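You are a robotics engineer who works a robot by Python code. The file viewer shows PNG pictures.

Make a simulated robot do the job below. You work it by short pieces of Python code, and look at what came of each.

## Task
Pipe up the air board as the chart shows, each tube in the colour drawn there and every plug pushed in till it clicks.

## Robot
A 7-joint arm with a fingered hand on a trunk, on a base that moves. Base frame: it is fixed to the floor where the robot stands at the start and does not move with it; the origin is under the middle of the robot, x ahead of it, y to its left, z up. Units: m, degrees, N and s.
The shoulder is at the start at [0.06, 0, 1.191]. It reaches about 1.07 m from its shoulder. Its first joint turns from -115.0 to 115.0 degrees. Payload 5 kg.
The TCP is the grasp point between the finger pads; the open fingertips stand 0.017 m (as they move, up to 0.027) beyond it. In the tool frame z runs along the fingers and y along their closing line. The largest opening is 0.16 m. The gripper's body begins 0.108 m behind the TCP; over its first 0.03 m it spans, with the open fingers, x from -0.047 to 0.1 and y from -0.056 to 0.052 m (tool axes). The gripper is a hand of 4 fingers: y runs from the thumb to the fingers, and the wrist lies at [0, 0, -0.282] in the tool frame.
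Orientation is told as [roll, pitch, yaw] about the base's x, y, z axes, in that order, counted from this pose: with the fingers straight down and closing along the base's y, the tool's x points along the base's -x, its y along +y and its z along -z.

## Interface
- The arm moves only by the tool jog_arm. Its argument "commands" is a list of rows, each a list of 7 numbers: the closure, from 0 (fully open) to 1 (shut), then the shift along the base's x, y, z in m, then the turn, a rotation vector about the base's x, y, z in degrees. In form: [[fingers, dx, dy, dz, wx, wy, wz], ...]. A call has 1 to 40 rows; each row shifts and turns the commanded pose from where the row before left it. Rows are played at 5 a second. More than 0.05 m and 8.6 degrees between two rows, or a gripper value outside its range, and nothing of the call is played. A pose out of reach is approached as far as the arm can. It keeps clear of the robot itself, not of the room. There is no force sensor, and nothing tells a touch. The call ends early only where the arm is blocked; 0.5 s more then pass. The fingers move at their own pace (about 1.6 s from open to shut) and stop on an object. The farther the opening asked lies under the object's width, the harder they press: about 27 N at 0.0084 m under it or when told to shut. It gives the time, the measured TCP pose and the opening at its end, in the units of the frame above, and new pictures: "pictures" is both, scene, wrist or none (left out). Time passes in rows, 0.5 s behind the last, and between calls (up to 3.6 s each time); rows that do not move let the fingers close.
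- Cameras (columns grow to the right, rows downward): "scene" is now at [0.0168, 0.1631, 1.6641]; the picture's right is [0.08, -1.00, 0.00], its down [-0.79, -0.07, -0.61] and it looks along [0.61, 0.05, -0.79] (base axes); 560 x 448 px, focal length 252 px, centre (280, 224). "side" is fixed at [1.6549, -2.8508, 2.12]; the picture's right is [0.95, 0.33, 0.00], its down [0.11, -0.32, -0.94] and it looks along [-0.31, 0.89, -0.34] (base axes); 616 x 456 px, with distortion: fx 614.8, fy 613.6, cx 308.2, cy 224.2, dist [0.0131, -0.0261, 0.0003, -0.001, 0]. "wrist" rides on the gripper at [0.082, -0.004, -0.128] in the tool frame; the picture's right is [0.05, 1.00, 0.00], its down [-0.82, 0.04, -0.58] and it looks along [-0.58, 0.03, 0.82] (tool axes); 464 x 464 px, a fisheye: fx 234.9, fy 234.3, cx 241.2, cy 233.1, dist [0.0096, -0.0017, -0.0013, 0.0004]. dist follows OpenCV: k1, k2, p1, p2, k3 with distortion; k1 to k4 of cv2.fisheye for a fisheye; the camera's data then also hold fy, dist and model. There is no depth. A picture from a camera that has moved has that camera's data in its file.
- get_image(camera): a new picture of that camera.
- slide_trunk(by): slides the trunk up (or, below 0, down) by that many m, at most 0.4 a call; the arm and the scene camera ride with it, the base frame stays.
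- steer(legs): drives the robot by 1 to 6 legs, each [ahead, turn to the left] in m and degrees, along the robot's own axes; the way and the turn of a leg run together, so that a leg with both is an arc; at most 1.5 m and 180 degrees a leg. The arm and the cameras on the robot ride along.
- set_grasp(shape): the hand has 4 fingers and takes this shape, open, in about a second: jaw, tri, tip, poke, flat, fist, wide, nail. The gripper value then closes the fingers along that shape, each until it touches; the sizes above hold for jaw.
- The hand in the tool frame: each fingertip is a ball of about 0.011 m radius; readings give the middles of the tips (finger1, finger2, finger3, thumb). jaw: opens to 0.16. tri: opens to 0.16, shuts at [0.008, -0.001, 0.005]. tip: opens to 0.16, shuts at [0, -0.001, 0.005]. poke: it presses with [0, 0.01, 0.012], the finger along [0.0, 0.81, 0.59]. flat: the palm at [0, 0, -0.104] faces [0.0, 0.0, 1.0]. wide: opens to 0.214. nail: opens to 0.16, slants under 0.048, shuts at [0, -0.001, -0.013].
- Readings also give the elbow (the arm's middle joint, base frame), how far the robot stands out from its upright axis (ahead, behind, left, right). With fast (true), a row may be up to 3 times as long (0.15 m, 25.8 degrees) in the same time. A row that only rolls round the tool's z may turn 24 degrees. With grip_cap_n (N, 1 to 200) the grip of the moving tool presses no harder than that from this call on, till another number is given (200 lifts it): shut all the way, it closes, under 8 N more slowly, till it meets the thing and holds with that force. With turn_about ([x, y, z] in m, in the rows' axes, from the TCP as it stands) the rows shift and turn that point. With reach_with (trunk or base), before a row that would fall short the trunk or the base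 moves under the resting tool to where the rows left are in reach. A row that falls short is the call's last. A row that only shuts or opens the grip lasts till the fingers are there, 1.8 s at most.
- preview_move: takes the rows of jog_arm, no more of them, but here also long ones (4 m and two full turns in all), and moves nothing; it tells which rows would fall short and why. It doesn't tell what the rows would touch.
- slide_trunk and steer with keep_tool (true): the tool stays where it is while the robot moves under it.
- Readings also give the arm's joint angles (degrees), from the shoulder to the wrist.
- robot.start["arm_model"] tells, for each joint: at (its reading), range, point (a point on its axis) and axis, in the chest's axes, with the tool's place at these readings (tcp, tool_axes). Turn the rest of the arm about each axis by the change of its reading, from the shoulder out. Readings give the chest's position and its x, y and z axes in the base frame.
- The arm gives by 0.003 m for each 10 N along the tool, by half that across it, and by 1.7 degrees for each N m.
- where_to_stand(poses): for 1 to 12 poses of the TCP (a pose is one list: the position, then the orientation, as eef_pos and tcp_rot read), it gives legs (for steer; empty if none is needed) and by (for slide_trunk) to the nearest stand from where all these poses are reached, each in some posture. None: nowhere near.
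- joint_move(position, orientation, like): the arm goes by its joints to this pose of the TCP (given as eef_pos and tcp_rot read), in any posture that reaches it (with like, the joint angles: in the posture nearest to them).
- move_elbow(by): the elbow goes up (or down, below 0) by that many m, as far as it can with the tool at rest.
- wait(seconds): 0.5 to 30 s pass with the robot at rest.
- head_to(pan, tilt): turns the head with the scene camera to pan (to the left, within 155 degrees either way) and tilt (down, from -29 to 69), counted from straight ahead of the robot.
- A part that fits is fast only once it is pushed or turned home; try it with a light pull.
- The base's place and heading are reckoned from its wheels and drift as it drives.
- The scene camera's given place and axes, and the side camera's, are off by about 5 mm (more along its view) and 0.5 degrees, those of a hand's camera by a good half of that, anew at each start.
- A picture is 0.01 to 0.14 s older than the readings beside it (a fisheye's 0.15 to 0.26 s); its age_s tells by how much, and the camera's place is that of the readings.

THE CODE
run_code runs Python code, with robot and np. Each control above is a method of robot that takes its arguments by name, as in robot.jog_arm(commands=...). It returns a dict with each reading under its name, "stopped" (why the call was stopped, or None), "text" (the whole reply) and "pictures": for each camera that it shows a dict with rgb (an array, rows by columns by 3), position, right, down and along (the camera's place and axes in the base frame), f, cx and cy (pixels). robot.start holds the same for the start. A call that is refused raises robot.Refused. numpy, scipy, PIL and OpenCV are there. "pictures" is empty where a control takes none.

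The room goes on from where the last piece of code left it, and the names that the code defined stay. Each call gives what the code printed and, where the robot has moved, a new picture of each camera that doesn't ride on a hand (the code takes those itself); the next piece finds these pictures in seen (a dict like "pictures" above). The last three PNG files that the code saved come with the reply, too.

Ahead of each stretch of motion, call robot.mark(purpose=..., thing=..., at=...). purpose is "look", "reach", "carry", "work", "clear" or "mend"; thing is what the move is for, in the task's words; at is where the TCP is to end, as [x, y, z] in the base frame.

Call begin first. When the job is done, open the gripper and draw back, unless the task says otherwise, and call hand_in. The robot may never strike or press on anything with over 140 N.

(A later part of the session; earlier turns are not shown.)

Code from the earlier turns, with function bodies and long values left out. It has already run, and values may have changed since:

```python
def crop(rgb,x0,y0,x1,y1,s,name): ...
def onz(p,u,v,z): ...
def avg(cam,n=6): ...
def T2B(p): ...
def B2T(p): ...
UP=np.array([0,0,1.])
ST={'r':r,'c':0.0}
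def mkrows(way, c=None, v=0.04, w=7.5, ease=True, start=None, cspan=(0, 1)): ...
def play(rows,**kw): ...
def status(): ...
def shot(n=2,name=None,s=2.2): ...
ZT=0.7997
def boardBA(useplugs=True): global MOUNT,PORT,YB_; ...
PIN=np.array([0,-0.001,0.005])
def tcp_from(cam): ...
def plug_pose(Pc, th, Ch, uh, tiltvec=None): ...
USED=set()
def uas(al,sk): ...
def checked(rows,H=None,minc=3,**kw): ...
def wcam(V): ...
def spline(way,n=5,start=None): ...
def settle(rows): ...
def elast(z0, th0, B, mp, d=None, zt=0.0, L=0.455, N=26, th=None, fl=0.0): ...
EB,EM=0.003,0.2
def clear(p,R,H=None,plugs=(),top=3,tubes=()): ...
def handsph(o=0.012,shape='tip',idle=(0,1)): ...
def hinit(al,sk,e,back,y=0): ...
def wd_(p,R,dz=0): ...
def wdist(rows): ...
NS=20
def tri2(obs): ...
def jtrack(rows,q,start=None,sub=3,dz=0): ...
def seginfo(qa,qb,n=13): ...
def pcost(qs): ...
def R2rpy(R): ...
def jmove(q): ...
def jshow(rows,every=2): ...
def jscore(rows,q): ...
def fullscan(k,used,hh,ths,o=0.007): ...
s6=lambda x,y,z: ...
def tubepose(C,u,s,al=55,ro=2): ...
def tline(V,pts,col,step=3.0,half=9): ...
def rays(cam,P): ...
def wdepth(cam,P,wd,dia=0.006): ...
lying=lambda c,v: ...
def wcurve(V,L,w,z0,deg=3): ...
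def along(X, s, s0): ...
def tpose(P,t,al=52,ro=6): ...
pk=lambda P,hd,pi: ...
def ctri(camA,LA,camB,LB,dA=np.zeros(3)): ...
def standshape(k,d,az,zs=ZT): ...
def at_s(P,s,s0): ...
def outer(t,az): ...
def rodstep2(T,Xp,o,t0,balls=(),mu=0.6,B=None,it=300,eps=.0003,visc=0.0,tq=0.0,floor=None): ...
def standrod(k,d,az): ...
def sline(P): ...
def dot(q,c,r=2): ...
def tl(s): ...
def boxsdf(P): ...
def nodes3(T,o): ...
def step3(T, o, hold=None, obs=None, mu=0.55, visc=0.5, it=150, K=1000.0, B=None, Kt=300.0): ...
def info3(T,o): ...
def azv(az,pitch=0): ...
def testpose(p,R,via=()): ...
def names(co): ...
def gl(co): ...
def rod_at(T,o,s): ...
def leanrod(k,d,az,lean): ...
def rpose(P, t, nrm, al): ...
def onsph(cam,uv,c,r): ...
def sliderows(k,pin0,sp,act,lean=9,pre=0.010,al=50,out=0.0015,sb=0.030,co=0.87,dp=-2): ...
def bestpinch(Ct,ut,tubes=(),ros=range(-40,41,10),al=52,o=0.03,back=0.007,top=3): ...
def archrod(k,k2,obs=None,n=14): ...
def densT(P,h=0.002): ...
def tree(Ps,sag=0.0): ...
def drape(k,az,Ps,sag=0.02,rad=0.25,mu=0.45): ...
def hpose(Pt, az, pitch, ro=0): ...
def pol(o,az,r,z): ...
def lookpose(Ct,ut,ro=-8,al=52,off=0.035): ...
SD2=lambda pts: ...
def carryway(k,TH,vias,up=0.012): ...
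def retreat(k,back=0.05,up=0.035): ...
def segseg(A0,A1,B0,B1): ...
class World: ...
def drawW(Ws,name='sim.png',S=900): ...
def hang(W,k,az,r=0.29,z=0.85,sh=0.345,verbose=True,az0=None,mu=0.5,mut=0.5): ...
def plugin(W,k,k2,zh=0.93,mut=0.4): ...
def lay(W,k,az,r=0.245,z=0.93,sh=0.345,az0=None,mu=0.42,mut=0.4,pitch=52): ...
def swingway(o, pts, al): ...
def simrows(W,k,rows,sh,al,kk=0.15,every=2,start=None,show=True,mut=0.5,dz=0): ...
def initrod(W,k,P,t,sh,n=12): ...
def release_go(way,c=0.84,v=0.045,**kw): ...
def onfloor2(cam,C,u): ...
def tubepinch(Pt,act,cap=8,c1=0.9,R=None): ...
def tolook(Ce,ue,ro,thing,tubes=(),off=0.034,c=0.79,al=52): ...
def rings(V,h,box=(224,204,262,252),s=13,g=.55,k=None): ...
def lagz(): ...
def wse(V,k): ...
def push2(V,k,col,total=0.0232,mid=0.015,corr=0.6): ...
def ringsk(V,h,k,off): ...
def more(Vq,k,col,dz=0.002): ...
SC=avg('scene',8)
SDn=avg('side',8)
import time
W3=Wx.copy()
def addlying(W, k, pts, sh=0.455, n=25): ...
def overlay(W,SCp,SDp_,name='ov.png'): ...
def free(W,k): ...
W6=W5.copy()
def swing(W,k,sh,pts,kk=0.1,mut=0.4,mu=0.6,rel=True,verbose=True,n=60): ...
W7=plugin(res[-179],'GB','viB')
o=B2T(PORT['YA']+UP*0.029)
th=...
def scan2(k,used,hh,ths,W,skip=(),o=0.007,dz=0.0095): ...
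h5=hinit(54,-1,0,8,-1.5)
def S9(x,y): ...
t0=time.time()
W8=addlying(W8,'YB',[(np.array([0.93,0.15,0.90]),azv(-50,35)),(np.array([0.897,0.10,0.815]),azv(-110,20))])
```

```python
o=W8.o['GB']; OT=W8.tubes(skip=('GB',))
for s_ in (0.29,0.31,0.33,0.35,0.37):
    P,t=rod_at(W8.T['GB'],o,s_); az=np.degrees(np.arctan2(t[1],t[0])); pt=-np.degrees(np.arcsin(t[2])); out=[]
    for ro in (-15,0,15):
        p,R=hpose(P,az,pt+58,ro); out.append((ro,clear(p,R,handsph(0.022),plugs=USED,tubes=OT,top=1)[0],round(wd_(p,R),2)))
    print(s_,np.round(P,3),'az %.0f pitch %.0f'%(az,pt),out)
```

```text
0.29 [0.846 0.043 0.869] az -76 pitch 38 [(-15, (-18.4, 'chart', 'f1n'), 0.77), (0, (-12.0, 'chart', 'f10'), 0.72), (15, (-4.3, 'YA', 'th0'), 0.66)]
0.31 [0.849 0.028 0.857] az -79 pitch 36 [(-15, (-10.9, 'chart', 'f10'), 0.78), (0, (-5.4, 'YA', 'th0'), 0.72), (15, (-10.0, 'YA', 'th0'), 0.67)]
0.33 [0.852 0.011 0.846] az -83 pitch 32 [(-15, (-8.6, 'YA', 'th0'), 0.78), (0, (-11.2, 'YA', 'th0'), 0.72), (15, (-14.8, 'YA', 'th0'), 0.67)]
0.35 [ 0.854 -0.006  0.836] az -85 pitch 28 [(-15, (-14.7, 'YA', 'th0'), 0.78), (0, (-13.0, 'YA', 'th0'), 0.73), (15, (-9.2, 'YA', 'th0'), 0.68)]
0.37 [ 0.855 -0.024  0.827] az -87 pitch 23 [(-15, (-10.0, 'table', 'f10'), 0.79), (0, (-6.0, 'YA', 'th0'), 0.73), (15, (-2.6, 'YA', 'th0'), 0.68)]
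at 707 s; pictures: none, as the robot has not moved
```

```python
ALL=W8.tubes()
way=[hpose((0.40,0.44,0.95),155,130),hpose((0.455,0.27,0.965),178,104),hpose((0.57,0.09,0.975),215,90),hpose((0.74,0.0,0.955),255,86),hpose((0.842,0.012,0.905),273,88,4)]
rows=settle(mkrows(spline(way),c=0.85,v=0.046,w=8))
print(jscore(rows,ST['r']['joint angles']),wdist(rows)); print(checked(rows,plugs=USED,tubes=ALL))
for i,(q,e,el) in enumerate(jtrack(rows,ST['r']['joint angles'],sub=2)):
    if i%2==0: print(i,np.round(q).astype(int).tolist(),np.round(el,2))
```

```text
q6 59 err 0.000 q1max 42 q5max 131 elz 1.34-1.50 (0.371, 8, 0.685)
rows 22 clear ((22.8, 'YA', 'thn'), 20) every row is in reach
True
0 [-62, 86, 38, 70, 131, -114, 105] [0.33 0.34 1.37]
2 [-47, 76, 46, 100, 119, -99, 107] [0.41 0.28 1.45]
4 [-27, 71, 52, 121, 103, -87, 98] [0.49 0.18 1.48]
6 [-3, 70, 56, 132, 91, -75, 74] [0.54 0.04 1.49]
8 [18, 69, 57, 135, 90, -64, 38] [ 0.54 -0.1   1.5 ]
10 [31, 68, 58, 131, 99, -59, 0] [ 0.5  -0.18  1.5 ]
12 [39, 69, 59, 124, 109, -63, -33] [ 0.48 -0.22  1.5 ]
14 [42, 73, 60, 114, 116, -70, -59] [ 0.48 -0.24  1.48]
16 [41, 78, 62, 101, 118, -76, -81] [ 0.49 -0.24  1.44]
18 [36, 86, 64, 85, 116, -78, -102] [ 0.51 -0.21  1.39]
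20 [31, 93, 66, 71, 113, -77, -117] [ 0.52 -0.18  1.34]
at 707 s; pictures: scene, side
```

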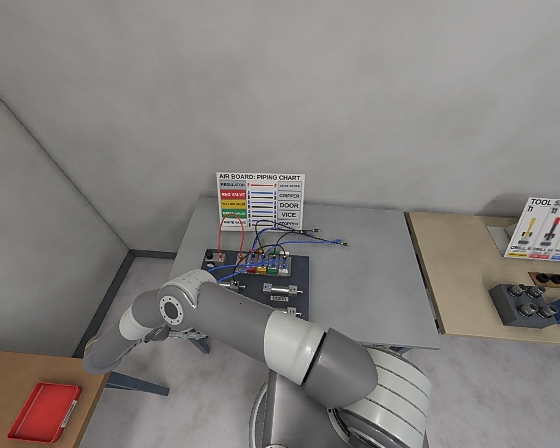

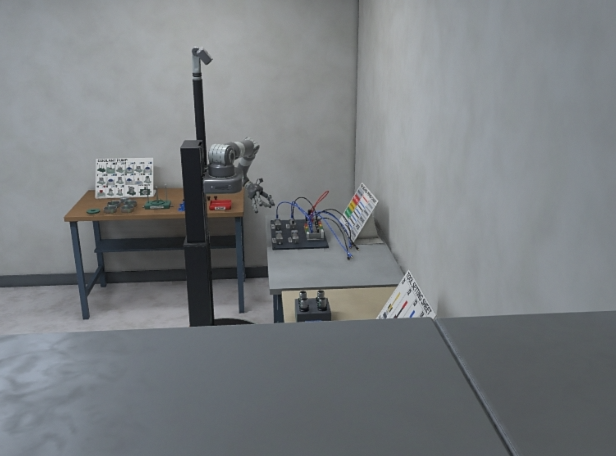

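```python
robot.mark(purpose='reach',thing='black tube from green valve B, its loose end',at=[float(x) for x in hpose((0.847,0.02,0.852),273,90)[0]])
way1=way[:4]; way1[-1]=hpose((0.765,-0.005,0.945),258,86)
rows=settle(mkrows(spline(way1),c=0.85,v=0.046,w=8))
if checked(rows,plugs=USED,tubes=ALL):
    play(rows); status(); robot.get_image(camera='wrist'); VA=shot(3,'wa.png')
    rows=settle(mkrows([way[-1]],v=0.04,w=8))
    if checked(rows,plugs=USED,tubes=ALL): play(rows); status(); robot.get_image(camera='wrist'); VB=shot(3,'wb.png')
```

```text
rows 19 clear ((33.4, 'plug viA', 'thn'), 0) every row is in reach
t 711.4 tcp [0.7076 0.2946 0.9503] T [ 0.7665 -0.0053  0.9503] rot [-0.1, -4.0, -78.9] open 0.0239 | meas-cmd mm [ 0.5 -0.2  0.3] deg [-0.02  0.1   0.09] q [31.3, 74.0, 50.9, 88.4, 126.9, -66.5, -104.2]
rows 5 clear ((22.8, 'YA', 'thn'), 3) every row is in reach
t 712.8 tcp [0.7723 0.3405 0.9112] T [0.8439 0.0117 0.9112] rot [3.1, -1.8, -66.4] open 0.0239 | meas-cmd mm [1.3 0.  1.2] deg [0.06 0.18 0.06] q [26.3, 84.3, 53.7, 71.5, 123.6, -66.8, -122.5]
at 713 s; pictures: scene, side, wa.png, wb.png
```

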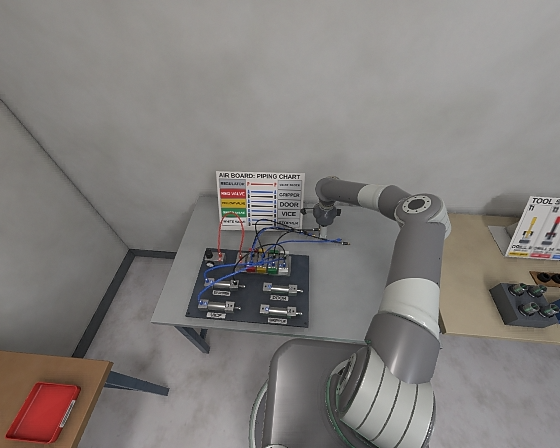

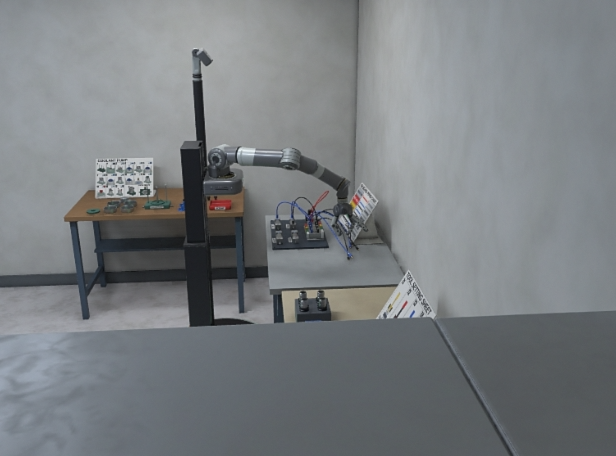

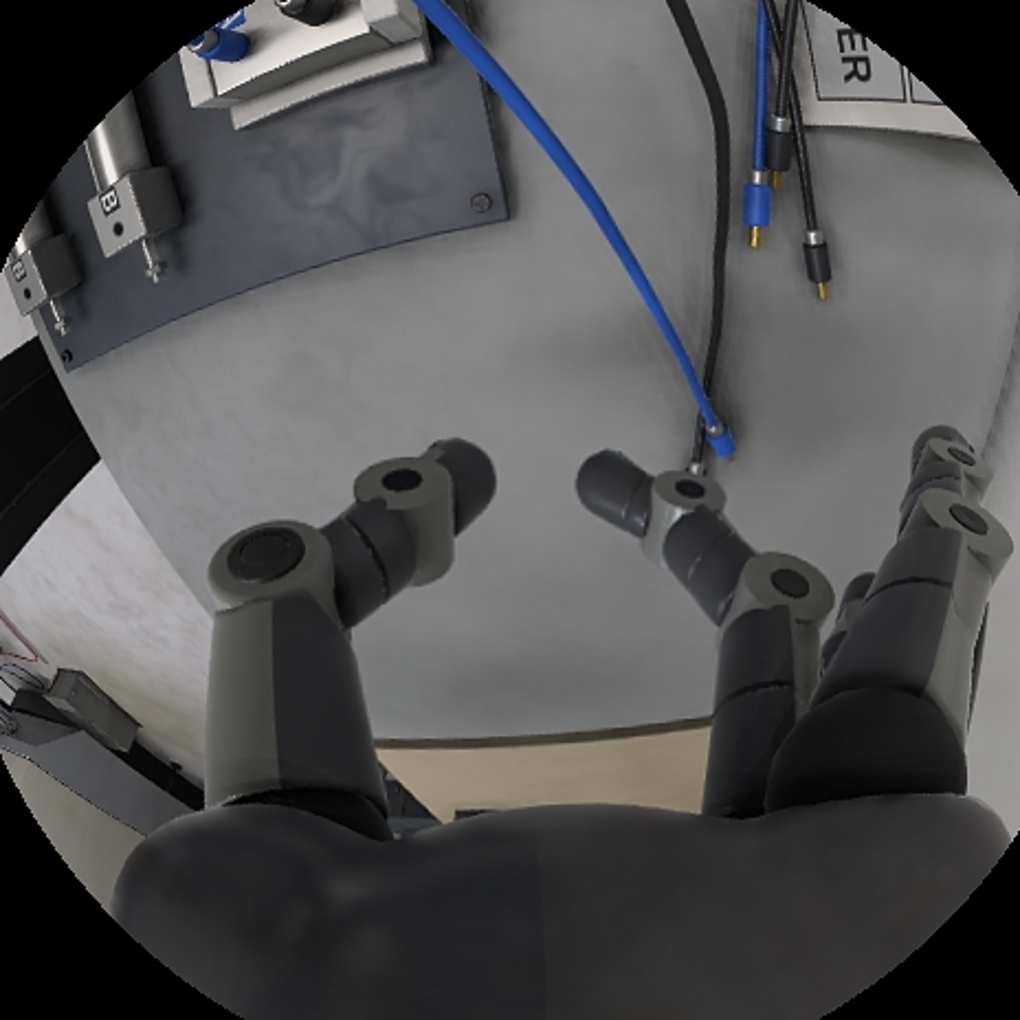

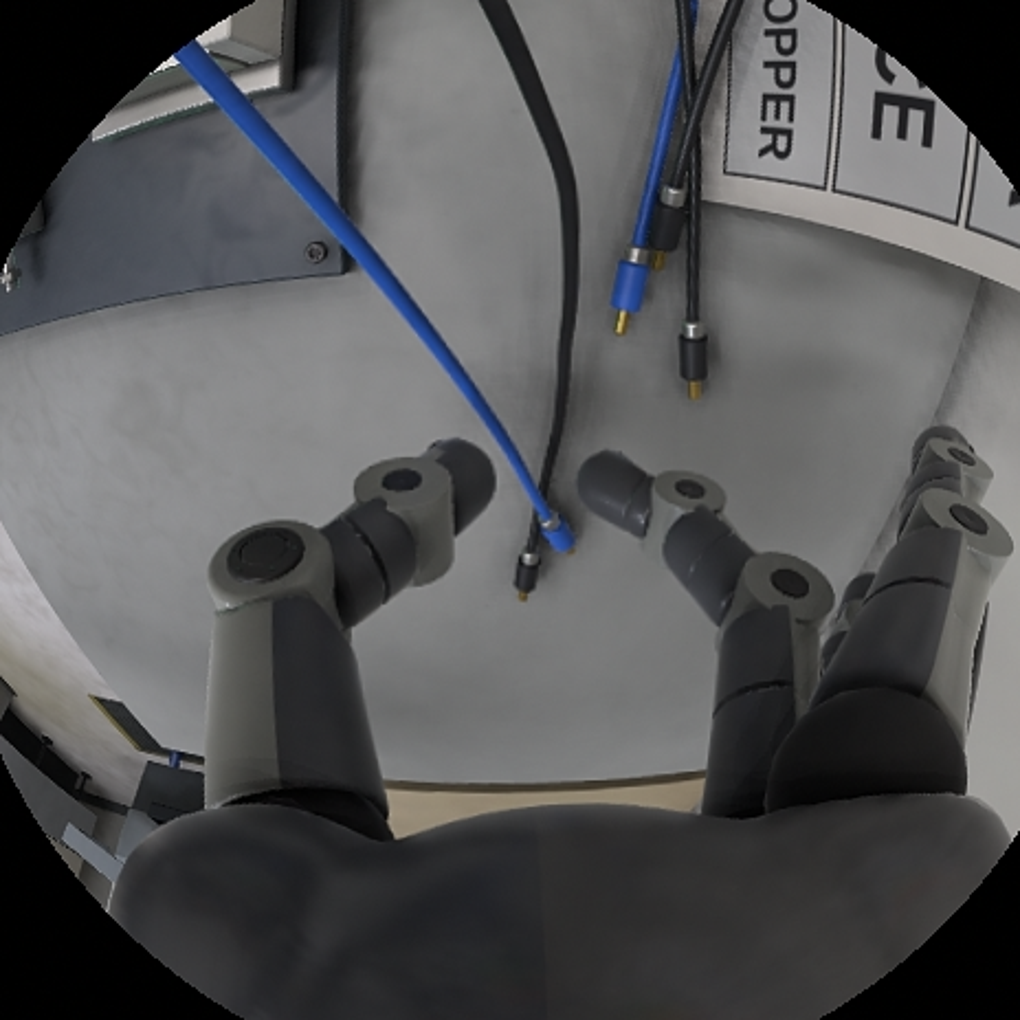

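```python
def PW(pts): return [np.array(p)/2.2-0.27 for p in pts]
cA,cB=wcam(VA),wcam(VB)
LA,wA=tline(VA,PW([(682,10),(708,70),(722,130),(722,220),(716,320),(708,390)]),'k'); LB,wB=tline(VB,PW([(497,10),(535,90),(566,180),(572,270),(566,360),(556,440),(547,490)]),'k')
XG=ctri(cB,LB,cA,LA); 
LA2,_=tline(VA,PW([(435,10),(510,95),(590,195),(650,300),(690,375),(708,410)]),'b'); LB2,_=tline(VB,PW([(205,70),(300,185),(400,300),(480,410),(530,490)]),'b')
XY=ctri(cB,LB2,cA,LA2)
for X in (XG,XY):
    for x in X[::5]: print(np.round(B2T(x[:3]),4),round(x[3],1))
    print()
for nme,a_,b_ in (('YAp',(722,442),(559,536)),('RAp',(756,205),(629,285)),('RBp',(818,263),(693,357)),('YBf',(779,123),(672,197)),('RAf',(759,177),(637,255)),('RBf',(814,238),(693,329)),('RAt',(755,245),(621,332)),('RBt',(823,297),(695,397)),('YBt',(777,188),(658,267)),('GBf',(697,468),(530,557))):
    X,res=tri2([(cA,PW([a_])[0]),(cB,PW([b_])[0])]); print(nme,np.round(B2T(X),4),res)
```

```text
[0.8279 0.1356 0.9225] 12.6
[0.8312 0.1327 0.9073] 2.7
[0.8348 0.1268 0.8993] 0.0
[0.8386 0.1196 0.8935] 0.0
[0.8428 0.1119 0.8876] 0.0
[0.8471 0.1035 0.8814] 0.0
[0.8508 0.094  0.8741] 0.0
[0.8534 0.083  0.8662] 0.0
[0.856  0.0706 0.8565] 0.0
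[0.8582 0.0568 0.848 ] 0.0
[0.8598 0.0412 0.8385] 0.0
[0.8607 0.0245 0.8311] 0.0
[0.8627 0.006  0.8236] 0.0
[ 0.8629 -0.0177  0.8164] 0.0
[ 0.8611 -0.0386  0.8122] 0.0

[0.7652 0.1292 0.9226] 0.0
[0.7687 0.1226 0.9186] 0.0
[0.7722 0.116  0.9141] 0.0
[0.7758 0.1093 0.9098] 0.0
[0.7796 0.1023 0.9055] 0.0
[0.7835 0.0951 0.9007] 0.0
[0.7876 0.0875 0.8962] 0.0
[0.7919 0.0795 0.8911] 0.0
[0.7965 0.071  0.8859] 0.0
[0.8011 0.0614 0.8793] 0.0
[0.8061 0.0507 0.8716] 0.0
[0.8117 0.0392 0.8652] 0.0
[0.818  0.0261 0.857 ] 0.0
[0.825  0.0111 0.8482] 0.0
[ 0.8328 -0.0052  0.8402] 0.0
[ 0.8413 -0.023   0.8334] 0.0
[ 0.8501 -0.0442  0.8256] 0.0

YAp [ 0.8713 -0.0894  0.8096] [[-0.1, -0.1], [0.1, 0.1]]
RAp [0.8898 0.054  0.8087] [[-0.1, -0.2], [0.1, 0.2]]
RBp [0.9264 0.0225 0.8102] [[-0.3, -0.4], [0.3, 0.5]]
YBf [0.8995 0.0974 0.8216] [[0.2, 0.4], [-0.1, -0.5]]
RAf [0.8901 0.0692 0.8139] [[0.0, 0.0], [-0.0, -0.0]]
RBf [0.9234 0.0367 0.8102] [[-0.2, -0.3], [0.2, 0.4]]
RAt [0.8887 0.0319 0.8094] [[0.1, 0.1], [-0.1, -0.2]]
RBt [0.9321 0.0015 0.809 ] [[0.0, 0.0], [-0.0, -0.0]]
YBt [0.9022 0.0636 0.8083] [[-0.2, -0.4], [0.2, 0.5]]
GBf [ 0.8563 -0.1095  0.8059] [[-0.2, -0.2], [0.2, 0.3]]
at 713 s; pictures: none, as the robot has not moved
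```

```python
GBc=B2T(XG[10:,:3]); YAc=B2T(XY[:,:3])
def smooth3(P,deg=3):
    s=sline(P); return np.stack([np.polyval(np.polyfit(s,P[:,j],deg),np.linspace(0,s[-1],60)) for j in range(3)],1)
GBs=smooth3(GBc,4)
OTr=[('YA',T2B(densT(YAc,0.004)))]+[(n_,T2B(densT(np.array(P_),0.004))) for n_,P_ in (('RA',[(0.888,0.032,0.812),(0.89,0.069,0.816),(0.888,0.11,0.83)]),('YB',[(0.902,0.064,0.81),(0.8995,0.097,0.824),(0.905,0.13,0.85)]),('RB',[(0.932,0.0,0.811),(0.923,0.037,0.812),(0.905,0.1,0.82)]))]
for b_ in (0.02,0.03,0.04):
    i=np.argmin(abs(GBs[:,1]-b_)); P=GBs[i]; t=GBs[i+2]-GBs[i-2]; t/=np.linalg.norm(t); az=np.degrees(np.arctan2(t[1],t[0])); pt=-np.degrees(np.arcsin(t[2])); print(np.round(P,4),'az %.0f pitch %.0f'%(az,pt))
    for hd,ro in ((-88,0),(-88,6),(-94,0),(-94,6)):
        p,R=hpose(P,hd,pt+60,ro); print('   ',hd,ro,clear(p,R,handsph(0.02),plugs=USED,tubes=OTr,top=3),round(wd_(p,R),2))
```

```text
[0.8614 0.0207 0.8291] az -87 pitch 24
    -88 0 [(-11.3, 'YA', 'th1'), (3.7, 'RA', 'f2n'), (13.0, 'table', 'thn')] 0.73
    -88 6 [(-15.8, 'YA', 'th1'), (5.1, 'RA', 'f2n'), (10.8, 'table', 'thn')] 0.71
    -94 0 [(-11.9, 'YA', 'th1'), (5.7, 'RA', 'f2n'), (13.0, 'table', 'thn')] 0.74
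    -94 6 [(-14.3, 'YA', 'th1'), (7.3, 'RA', 'f2n'), (10.8, 'table', 'thn')] 0.72
[0.8607 0.0316 0.8344] az -86 pitch 27
    -88 0 [(-9.6, 'YA', 'th1'), (4.1, 'RA', 'f2n'), (15.6, 'chart', 'f1k1')] 0.73
    -88 6 [(-13.3, 'YA', 'th1'), (5.3, 'RA', 'f2n'), (16.2, 'table', 'thn')] 0.71
    -94 0 [(-9.1, 'YA', 'th1'), (4.1, 'RA', 'f2n'), (18.4, 'table', 'thn')] 0.73
    -94 6 [(-12.7, 'YA', 'th1'), (5.6, 'RA', 'f2n'), (16.2, 'table', 'thn')] 0.71
[0.8601 0.0387 0.8381] az -85 pitch 28
    -88 0 [(-7.7, 'YA', 'th1'), (7.1, 'RA', 'f2n'), (9.0, 'chart', 'f1k1')] 0.73
    -88 6 [(-10.8, 'YA', 'th1'), (8.4, 'RA', 'f2n'), (14.4, 'chart', 'f1k1')] 0.71
    -94 0 [(-6.9, 'YA', 'th1'), (7.1, 'RA', 'f2n'), (18.1, 'chart', 'f1k1')] 0.73
    -94 6 [(-11.6, 'YA', 'th1'), (8.6, 'RA', 'f2n'), (20.1, 'table', 'thn')] 0.71
at 713 s; pictures: none, as the robot has not moved
```

```python
i=np.argmin(abs(GBs[:,1]-0.04)); P=GBs[i]; p,R=hpose(P,-93,88,-3); print(np.round(P,4),clear(p,R,handsph(0.02),plugs=USED,tubes=OTr,top=4),wd_(p,R))
V=tubepinch(P+[0,0,-0.0005],tcp_from(wcam(VB)),R=R)
```

```text
[0.8601 0.0387 0.8381] [(-5.4, 'YA', 'th1'), (6.6, 'RA', 'f2n'), (14.0, 'chart', 'f1k1'), (20.1, 'RB', 'f30')] 0.743
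[ 0.0159  0.0274 -0.0691] [(14.0, 'chart', 'f1k1')]
t 715.5 tcp [0.7766 0.3709 0.8411] T [0.8598 0.038  0.8411] rot [-2.5, -2.2, -67.9] open 0.0 | meas-cmd mm [ 1.7 -1.   0.1] deg [-0.16  0.11  0.29] q [15.8, 96.2, 54.7, 48.5, 130.2, -74.3, -128.6]
pad distance 26.3
at 716 s; pictures: scene, side, w.png
```

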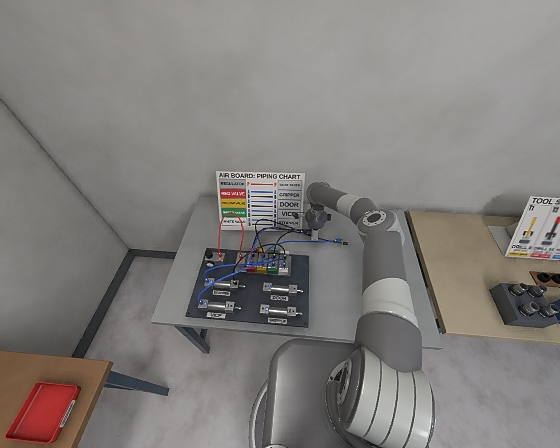

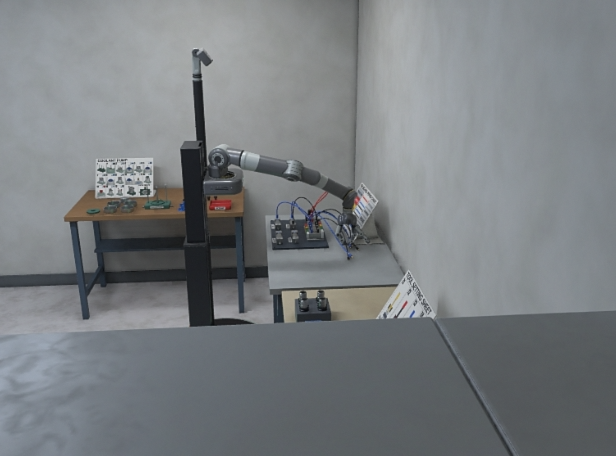

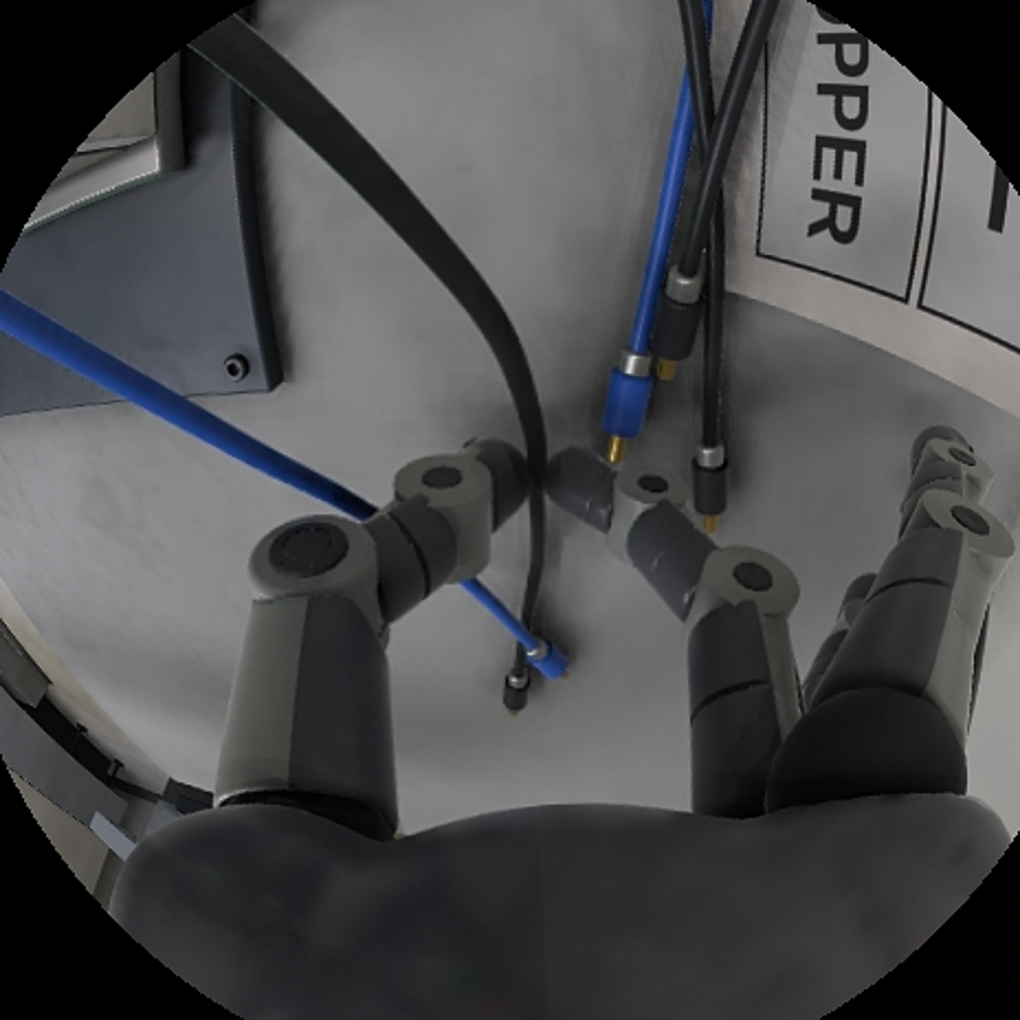

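```python
sh=0.307; o=W8.o['GB']; print(np.round(rod_at(res[-179].T['GB'],o,sh)[0],3) if isinstance(res,dict) else 'res overwritten')
W9=W8.copy(); W9.hold['GB']=None; W9.hold['YA']=None
p,R=ST['cmd']; P0,t0=rod_at(W9.T['GB'],o,sh); W9.move('GB',sh,[(P0,t0),(B2T(p+R@PIN),B2T(R@uas(60,0)))],kk=0.15,visc=1.0)
way=swingway(o,[(-54,0.225,0.90,33,-88),(-70,0.20,1.0,25,-90),(-105,0.175,1.075,14,-112),(-145,0.18,1.075,16),(-172,0.22,1.01,28),(-179,0.25,0.93,40),(-179,0.256,0.888,43)],60)
rows=settle(mkrows(spline(way),v=0.036,w=7))
print(jscore(rows,ST['r']['joint angles']),wdist(rows)); print(checked(rows,H=handsph(0.003),plugs=USED))
t0=time.time(); Wx=simrows(W9,'GB',rows,sh,60); Wy=free(Wx,'GB'); Wy.relax(visc=5.0,mu=0.5,mut=0.4,n=60,it=80); print(info3(Wy.T['GB'],o),np.round(rod_at(Wy.T['GB'],o,sh)[0],3),bestpinch(Wy.X('GB')[-2],Wy.T['GB'][-1],top=2,o=0.018,al=54,ros=range(-20,21,5)),time.time()-t0); drawW([Wx,Wy])
```

```text
res overwritten
q6 -29 err 0.000 q1max 29 q5max 154 elz 1.33-1.65 (0.363, 20, 0.728)
rows 24 clear ((14.2, 'chart', 'f1k1'), 0) every row is in reach
True
0 [0.854 0.039 0.854] tip [ 0.855 -0.144  0.804] [19, 93, 55, 55, 129, -72, -128] el 1.33 [(8.4, 'YA', 'th1')]
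2 [0.833 0.035 0.922] tip [ 0.853 -0.112  0.801] [28, 85, 57, 72, 129, -69, -127] el 1.39 [(11.2, 'YA', 'thn')]
4 [0.795 0.031 0.982] tip [ 0.815 -0.063  0.819] [29, 74, 56, 85, 129, -71, -116] el 1.46 [(53.2, 'own', 'thk1')]
6 [0.743 0.033 1.03 ] tip [ 0.754 -0.075  0.877] [28, 64, 54, 95, 134, -75, -101] el 1.52 [(55.8, 'own', 'thk1')]
8 [0.683 0.044 1.067] tip [ 0.673 -0.075  0.923] [24, 55, 52, 103, 141, -77, -84] el 1.57 [(59.1, 'own', 'thk1')]
10 [0.63  0.064 1.084] tip [ 0.589 -0.057  0.948] [22, 50, 50, 108, 149, -77, -70] el 1.60 [(61.8, 'own', 'thk1')]
12 [0.588 0.092 1.084] tip [ 0.525 -0.023  0.95 ] [20, 47, 49, 113, 153, -71, -58] el 1.62 [(63.1, 'own', 'thk1')]
14 [0.553 0.124 1.071] tip [0.466 0.029 0.935] [19, 45, 48, 118, 153, -62, -46] el 1.63 [(63.6, 'own', 'thk1')]
16 [0.521 0.158 1.047] tip [0.418 0.089 0.906] [13, 43, 45, 125, 148, -48, -32] el 1.64 [(63.6, 'own', 'f2k1')]
18 [0.488 0.191 1.003] tip [0.379 0.161 0.852] [-5, 40, 30, 132, 129, -26, -6] el 1.65 [(63.4, 'own', 'f2k1')]
20 [0.463 0.212 0.941] tip [0.363 0.204 0.781] [-70, 50, -27, 136, 118, 18, 14] el 1.59 [(63.8, 'own', 'f2k1')]
22 [0.454 0.214 0.888] tip [0.361 0.215 0.725] [-82, 64, -31, 135, 133, 30, 7] el 1.51 [(24.2, 'grAh', 'thn')]
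23 [0.454 0.214 0.888] tip [0.365 0.215 0.723] [-82, 64, -31, 135, 133, 30, 7] el 1.51 [(24.2, 'grAh', 'thn')]
plug [0.367 0.219 0.753] span 0.358 pitch 53 az 172 top [0.62  0.198 0.966] [0.479 0.204 0.875] [((12.8, 'table', 'thk1'), 10, 0.459), ((12.0, 'table', 'f1k1'), 5, 0.445)] 27.614405393600464
at 716 s; pictures: scene, side, sim.png
```

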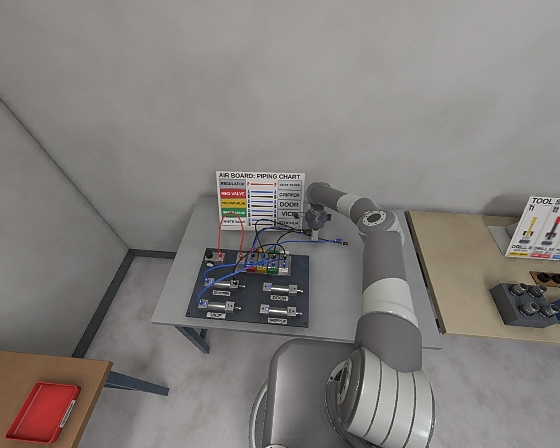

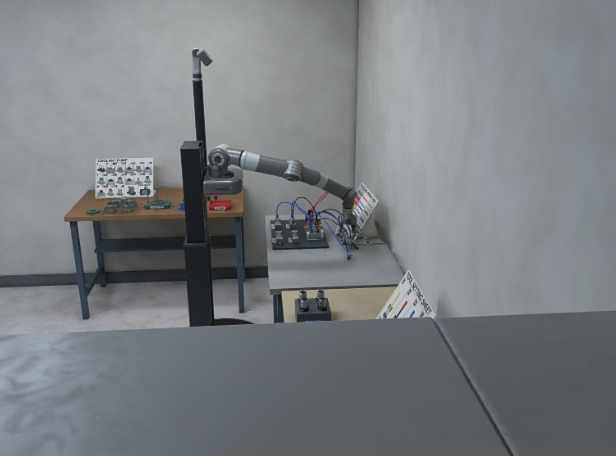

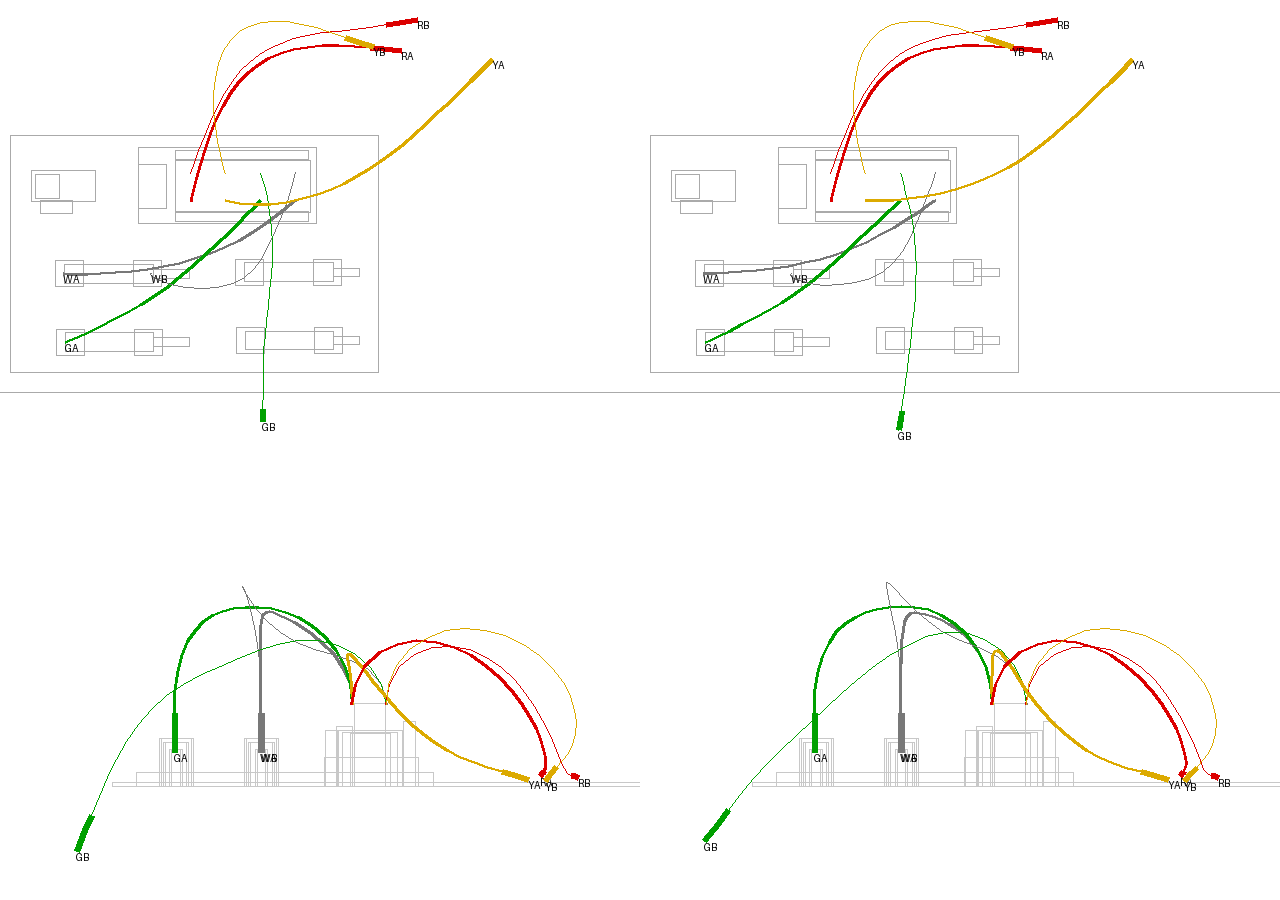

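```python
q_=ST['r']['joint angles']
cands={}
for nme,pts in dict(
 a=[(-54,0.228,0.895,32,-88),(-72,0.22,0.965,26,-92),(-105,0.21,1.0,22,-112),(-145,0.215,0.995,24),(-170,0.23,0.965,32),(-179,0.243,0.92,40),(-179,0.246,0.888,42)],
 b=[(-54,0.228,0.895,32,-88),(-72,0.22,0.965,28,-95),(-105,0.21,0.995,28,-118),(-145,0.215,0.99,32,-155,8),(-170,0.23,0.96,38,-177,10),(-179,0.243,0.92,42,-182,10),(-179,0.246,0.888,43,-182,10)],
 c=[(-54,0.228,0.895,32,-88),(-72,0.225,0.955,28,-95),(-105,0.22,0.98,28,-118),(-145,0.225,0.975,32,-155,8),(-170,0.235,0.95,38,-177,10),(-179,0.243,0.915,42,-182,10),(-179,0.246,0.888,43,-182,10)]).items():
    rows=settle(mkrows(spline(swingway(o,pts,60)),v=0.036,w=7)); cands[nme]=rows; print(nme,len(rows),jscore(rows,q_),wdist(rows),np.round(jtrack(rows,q_)[-1][0]))
```

```text
a 22 q6 25 err 0.000 q1max 32 q5max 129 elz 1.33-1.61 (0.369, 18, 0.729) [-12.  62.  30. 133.  67. -45.  74.]
b 23 q6 38 err 0.000 q1max 37 q5max 129 elz 1.33-1.62 (0.369, 16, 0.729) [-18.  63.  30. 129.  86. -49.  74.]
c 22 q6 39 err 0.000 q1max 37 q5max 129 elz 1.33-1.60 (0.365, 15, 0.728) [-15.  64.  33. 129.  86. -53.  73.]
at 716 s; pictures: none, as the robot has not moved
```

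```python
pts=[(-54,0.228,0.895,32,-88),(-72,0.225,0.955,28,-95),(-105,0.22,0.98,28,-118),(-145,0.225,0.975,32,-155,8),(-170,0.235,0.95,38,-177,10),(-179,0.243,0.915,42,-182,10),(-179,0.246,0.888,43,-182,10)]
wayf=swingway(o,pts,60); rows=cands['c']
Wx=simrows(W9,'GB',rows,sh,60,every=3)
robot.mark(purpose='carry',thing='black tube from green valve B, its loose end',at=[float(x) for x in wayf[-1][0]])
rows1=settle(mkrows(spline(wayf[:3]),v=0.036,w=7))
if checked(rows1,H=handsph(0.003),plugs=USED):
    play(rows1); status(); t=np.array(ST['r']['fingertips']); print('pads %.1f'%(np.linalg.norm(t[1]-t[3])*1e3),'elbow',np.round(B2T(np.array(ST['r']['elbow'])),3)); V=shot(1,'w.png')
    rows2=settle(mkrows(spline(wayf[3:]),v=0.036,w=7)); print(jscore(rows2,ST['r']['joint angles']))
```

```text
0 [0.855 0.039 0.854] tip [ 0.855 -0.144  0.804] [19, 93, 55, 55, 129, -73, -128] el 1.33 [(8.8, 'YA', 'th1')]
3 [0.805 0.014 0.94 ] tip [ 0.843 -0.112  0.801] [30, 79, 55, 81, 128, -68, -118] el 1.42 [(4.2, 'YA', 'thn')]
6 [ 0.706 -0.001  0.975] tip [ 0.772 -0.085  0.824] [36, 66, 51, 103, 126, -61, -95] el 1.51 [(53.5, 'own', 'thk1')]
9 [0.612 0.019 0.981] tip [ 0.572 -0.076  0.823] [36, 56, 47, 121, 118, -47, -65] el 1.56 [(57.2, 'own', 'thk1')]
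12 [0.551 0.059 0.978] tip [ 0.487 -0.02   0.82 ] [25, 50, 41, 132, 104, -39, -24] el 1.60 [(59.0, 'own', 'thk1')]
15 [0.507 0.116 0.972] tip [0.424 0.063 0.811] [10, 49, 38, 136, 98, -41, 18] el 1.60 [(60.4, 'own', 'thk1')]
18 [0.472 0.199 0.935] tip [0.38  0.181 0.772] [-9, 57, 36, 132, 93, -49, 60] el 1.56 [(64.5, 'own', 'thk1')]
21 [0.464 0.214 0.888] tip [0.367 0.219 0.727] [-15, 64, 33, 129, 86, -53, 73] el 1.51 [(21.3, 'grAh', 'thn')]
rows 10 clear ((13.7, 'chart', 'f1k1'), 0) every row is in reach
t 717.9 tcp [0.6021 0.2599 0.9854] T [0.6558 0.004  0.9854] rot [-0.1, -2.2, -95.0] open 0.0 | meas-cmd mm [ 2.5 -0.7  0.4] deg [-0.19  0.12 -0.  ] q [37.3, 60.7, 49.4, 112.7, 123.5, -54.6, -81.0]
pads 25.3 elbow [ 0.472 -0.206  1.54 ]
q6 38 err 0.000 q1max 36 q5max 121 elz 1.51-1.61
at 718 s; pictures: scene, side, w.png
```

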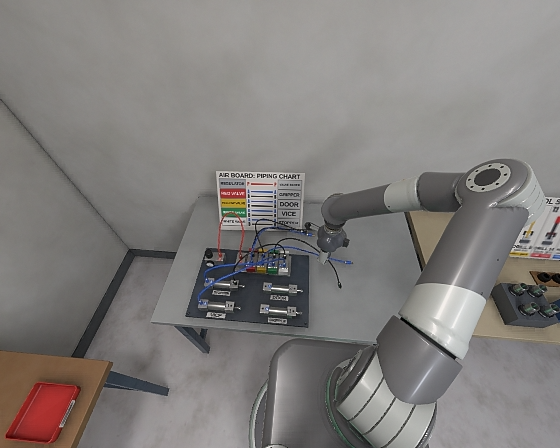

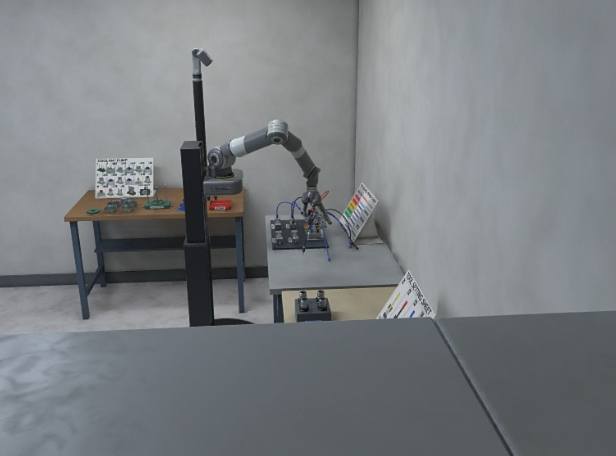

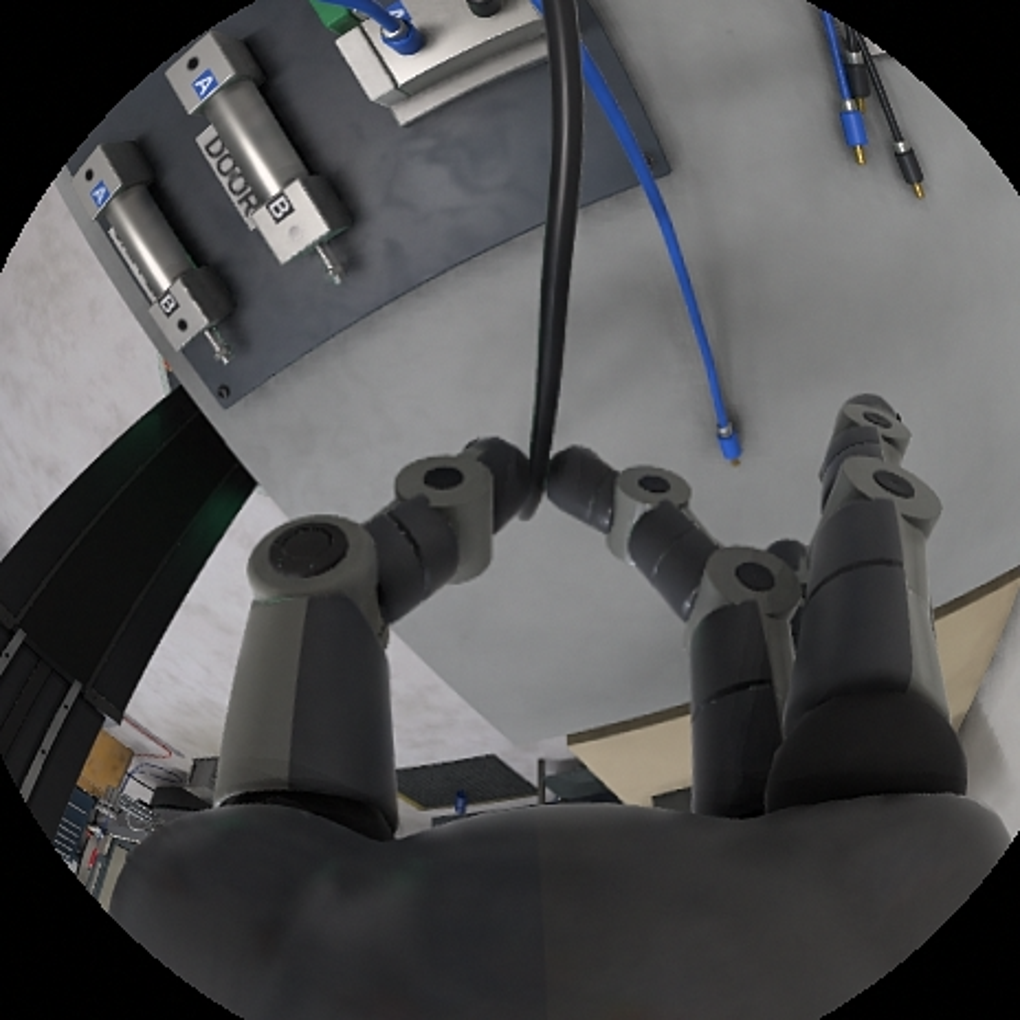

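```python
r=robot.move_elbow(by=-0.09); ST['r']=r; status(); print(np.round(B2T(np.array(r['elbow'])),3))
pts2=[(-145,0.225,1.0,30,-153,6),(-170,0.232,0.968,37,-176,10),(-179,0.243,0.92,42,-182,10),(-179,0.244,0.886,43,-182,10)]
way2=swingway(o,pts2,60); rows2=settle(mkrows(spline(way2),v=0.034,w=7)); print(jscore(rows2,ST['r']['joint angles']),wdist(rows2)); print(checked(rows2,H=handsph(0.003),plugs=USED))
SDn=avg('side',3); crop(SDn['rgb'],250,170,380,280,7,'sd.png')
```

```text
t 719.8 tcp [0.6019 0.2606 0.986 ] T [0.6559 0.0047 0.986 ] rot [-0.2, -2.2, -95.0] open 0.0 | meas-cmd mm [2.3 0.  1. ] deg [-0.18  0.22 -0.01] q [48.1, 76.3, 65.9, 112.8, 115.8, -76.6, -69.7]
[ 0.455 -0.276  1.446]
q6 66 err 0.000 q1max 48 q5max 114 elz 1.44-1.53 (0.366, 7, 0.482)
rows 15 clear ((19.4, 'grAh', 'thn'), 13) every row is in reach
True
at 720 s; pictures: scene, side, sd.png
```

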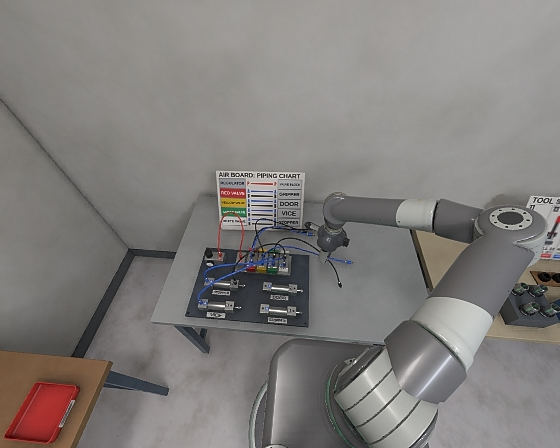

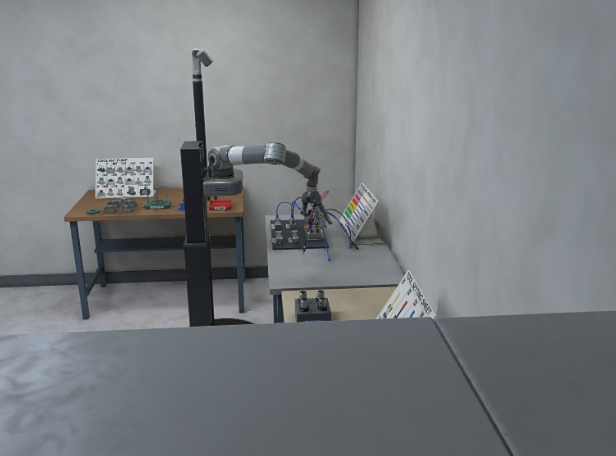

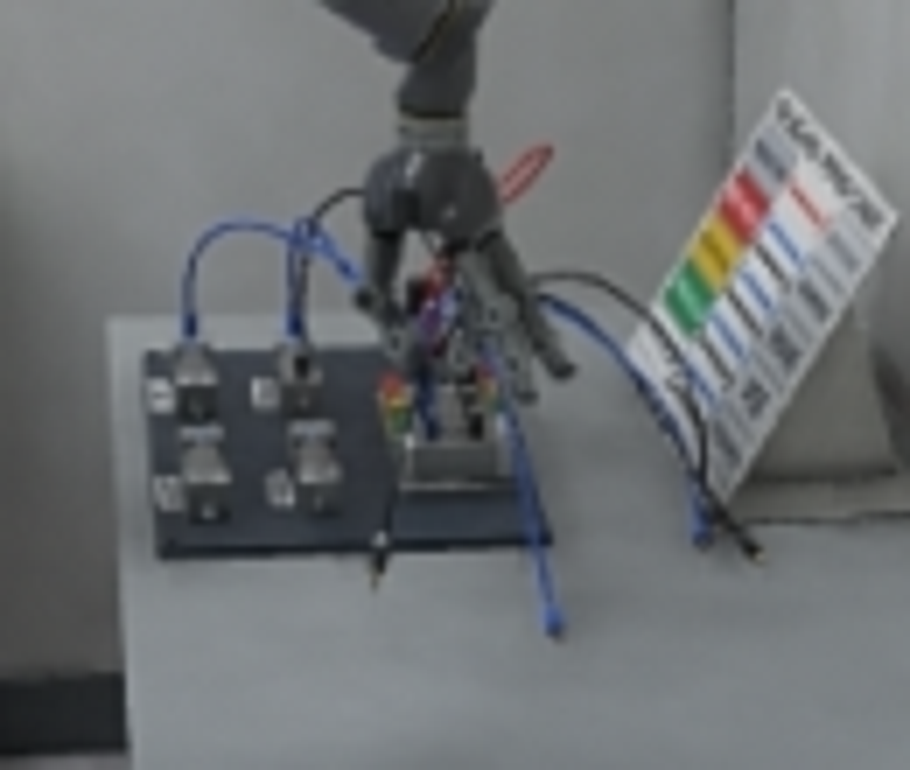

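```python
play(rows2); status(); t=np.array(ST['r']['fingertips']); print('pads %.1f'%(np.linalg.norm(t[1]-t[3])*1e3)); robot.get_image(camera='wrist'); V=shot(2,'w.png')
SDn=avg('side',4); crop(SDn['rgb'],230,170,370,290,7,'sd.png')
```

```text
t 723.0 tcp [0.3459 0.3786 0.8912] T [0.4663 0.2133 0.8912] rot [6.5, 13.3, -165.3] open 0.0 | meas-cmd mm [1.9 0.2 0.3] deg [-0.06  0.03 -0.  ] q [-0.1, 75.5, 46.2, 128.2, 88.1, -72.0, 70.9]
pads 27.0
at 723 s; pictures: scene, side, w.png, sd.png
```

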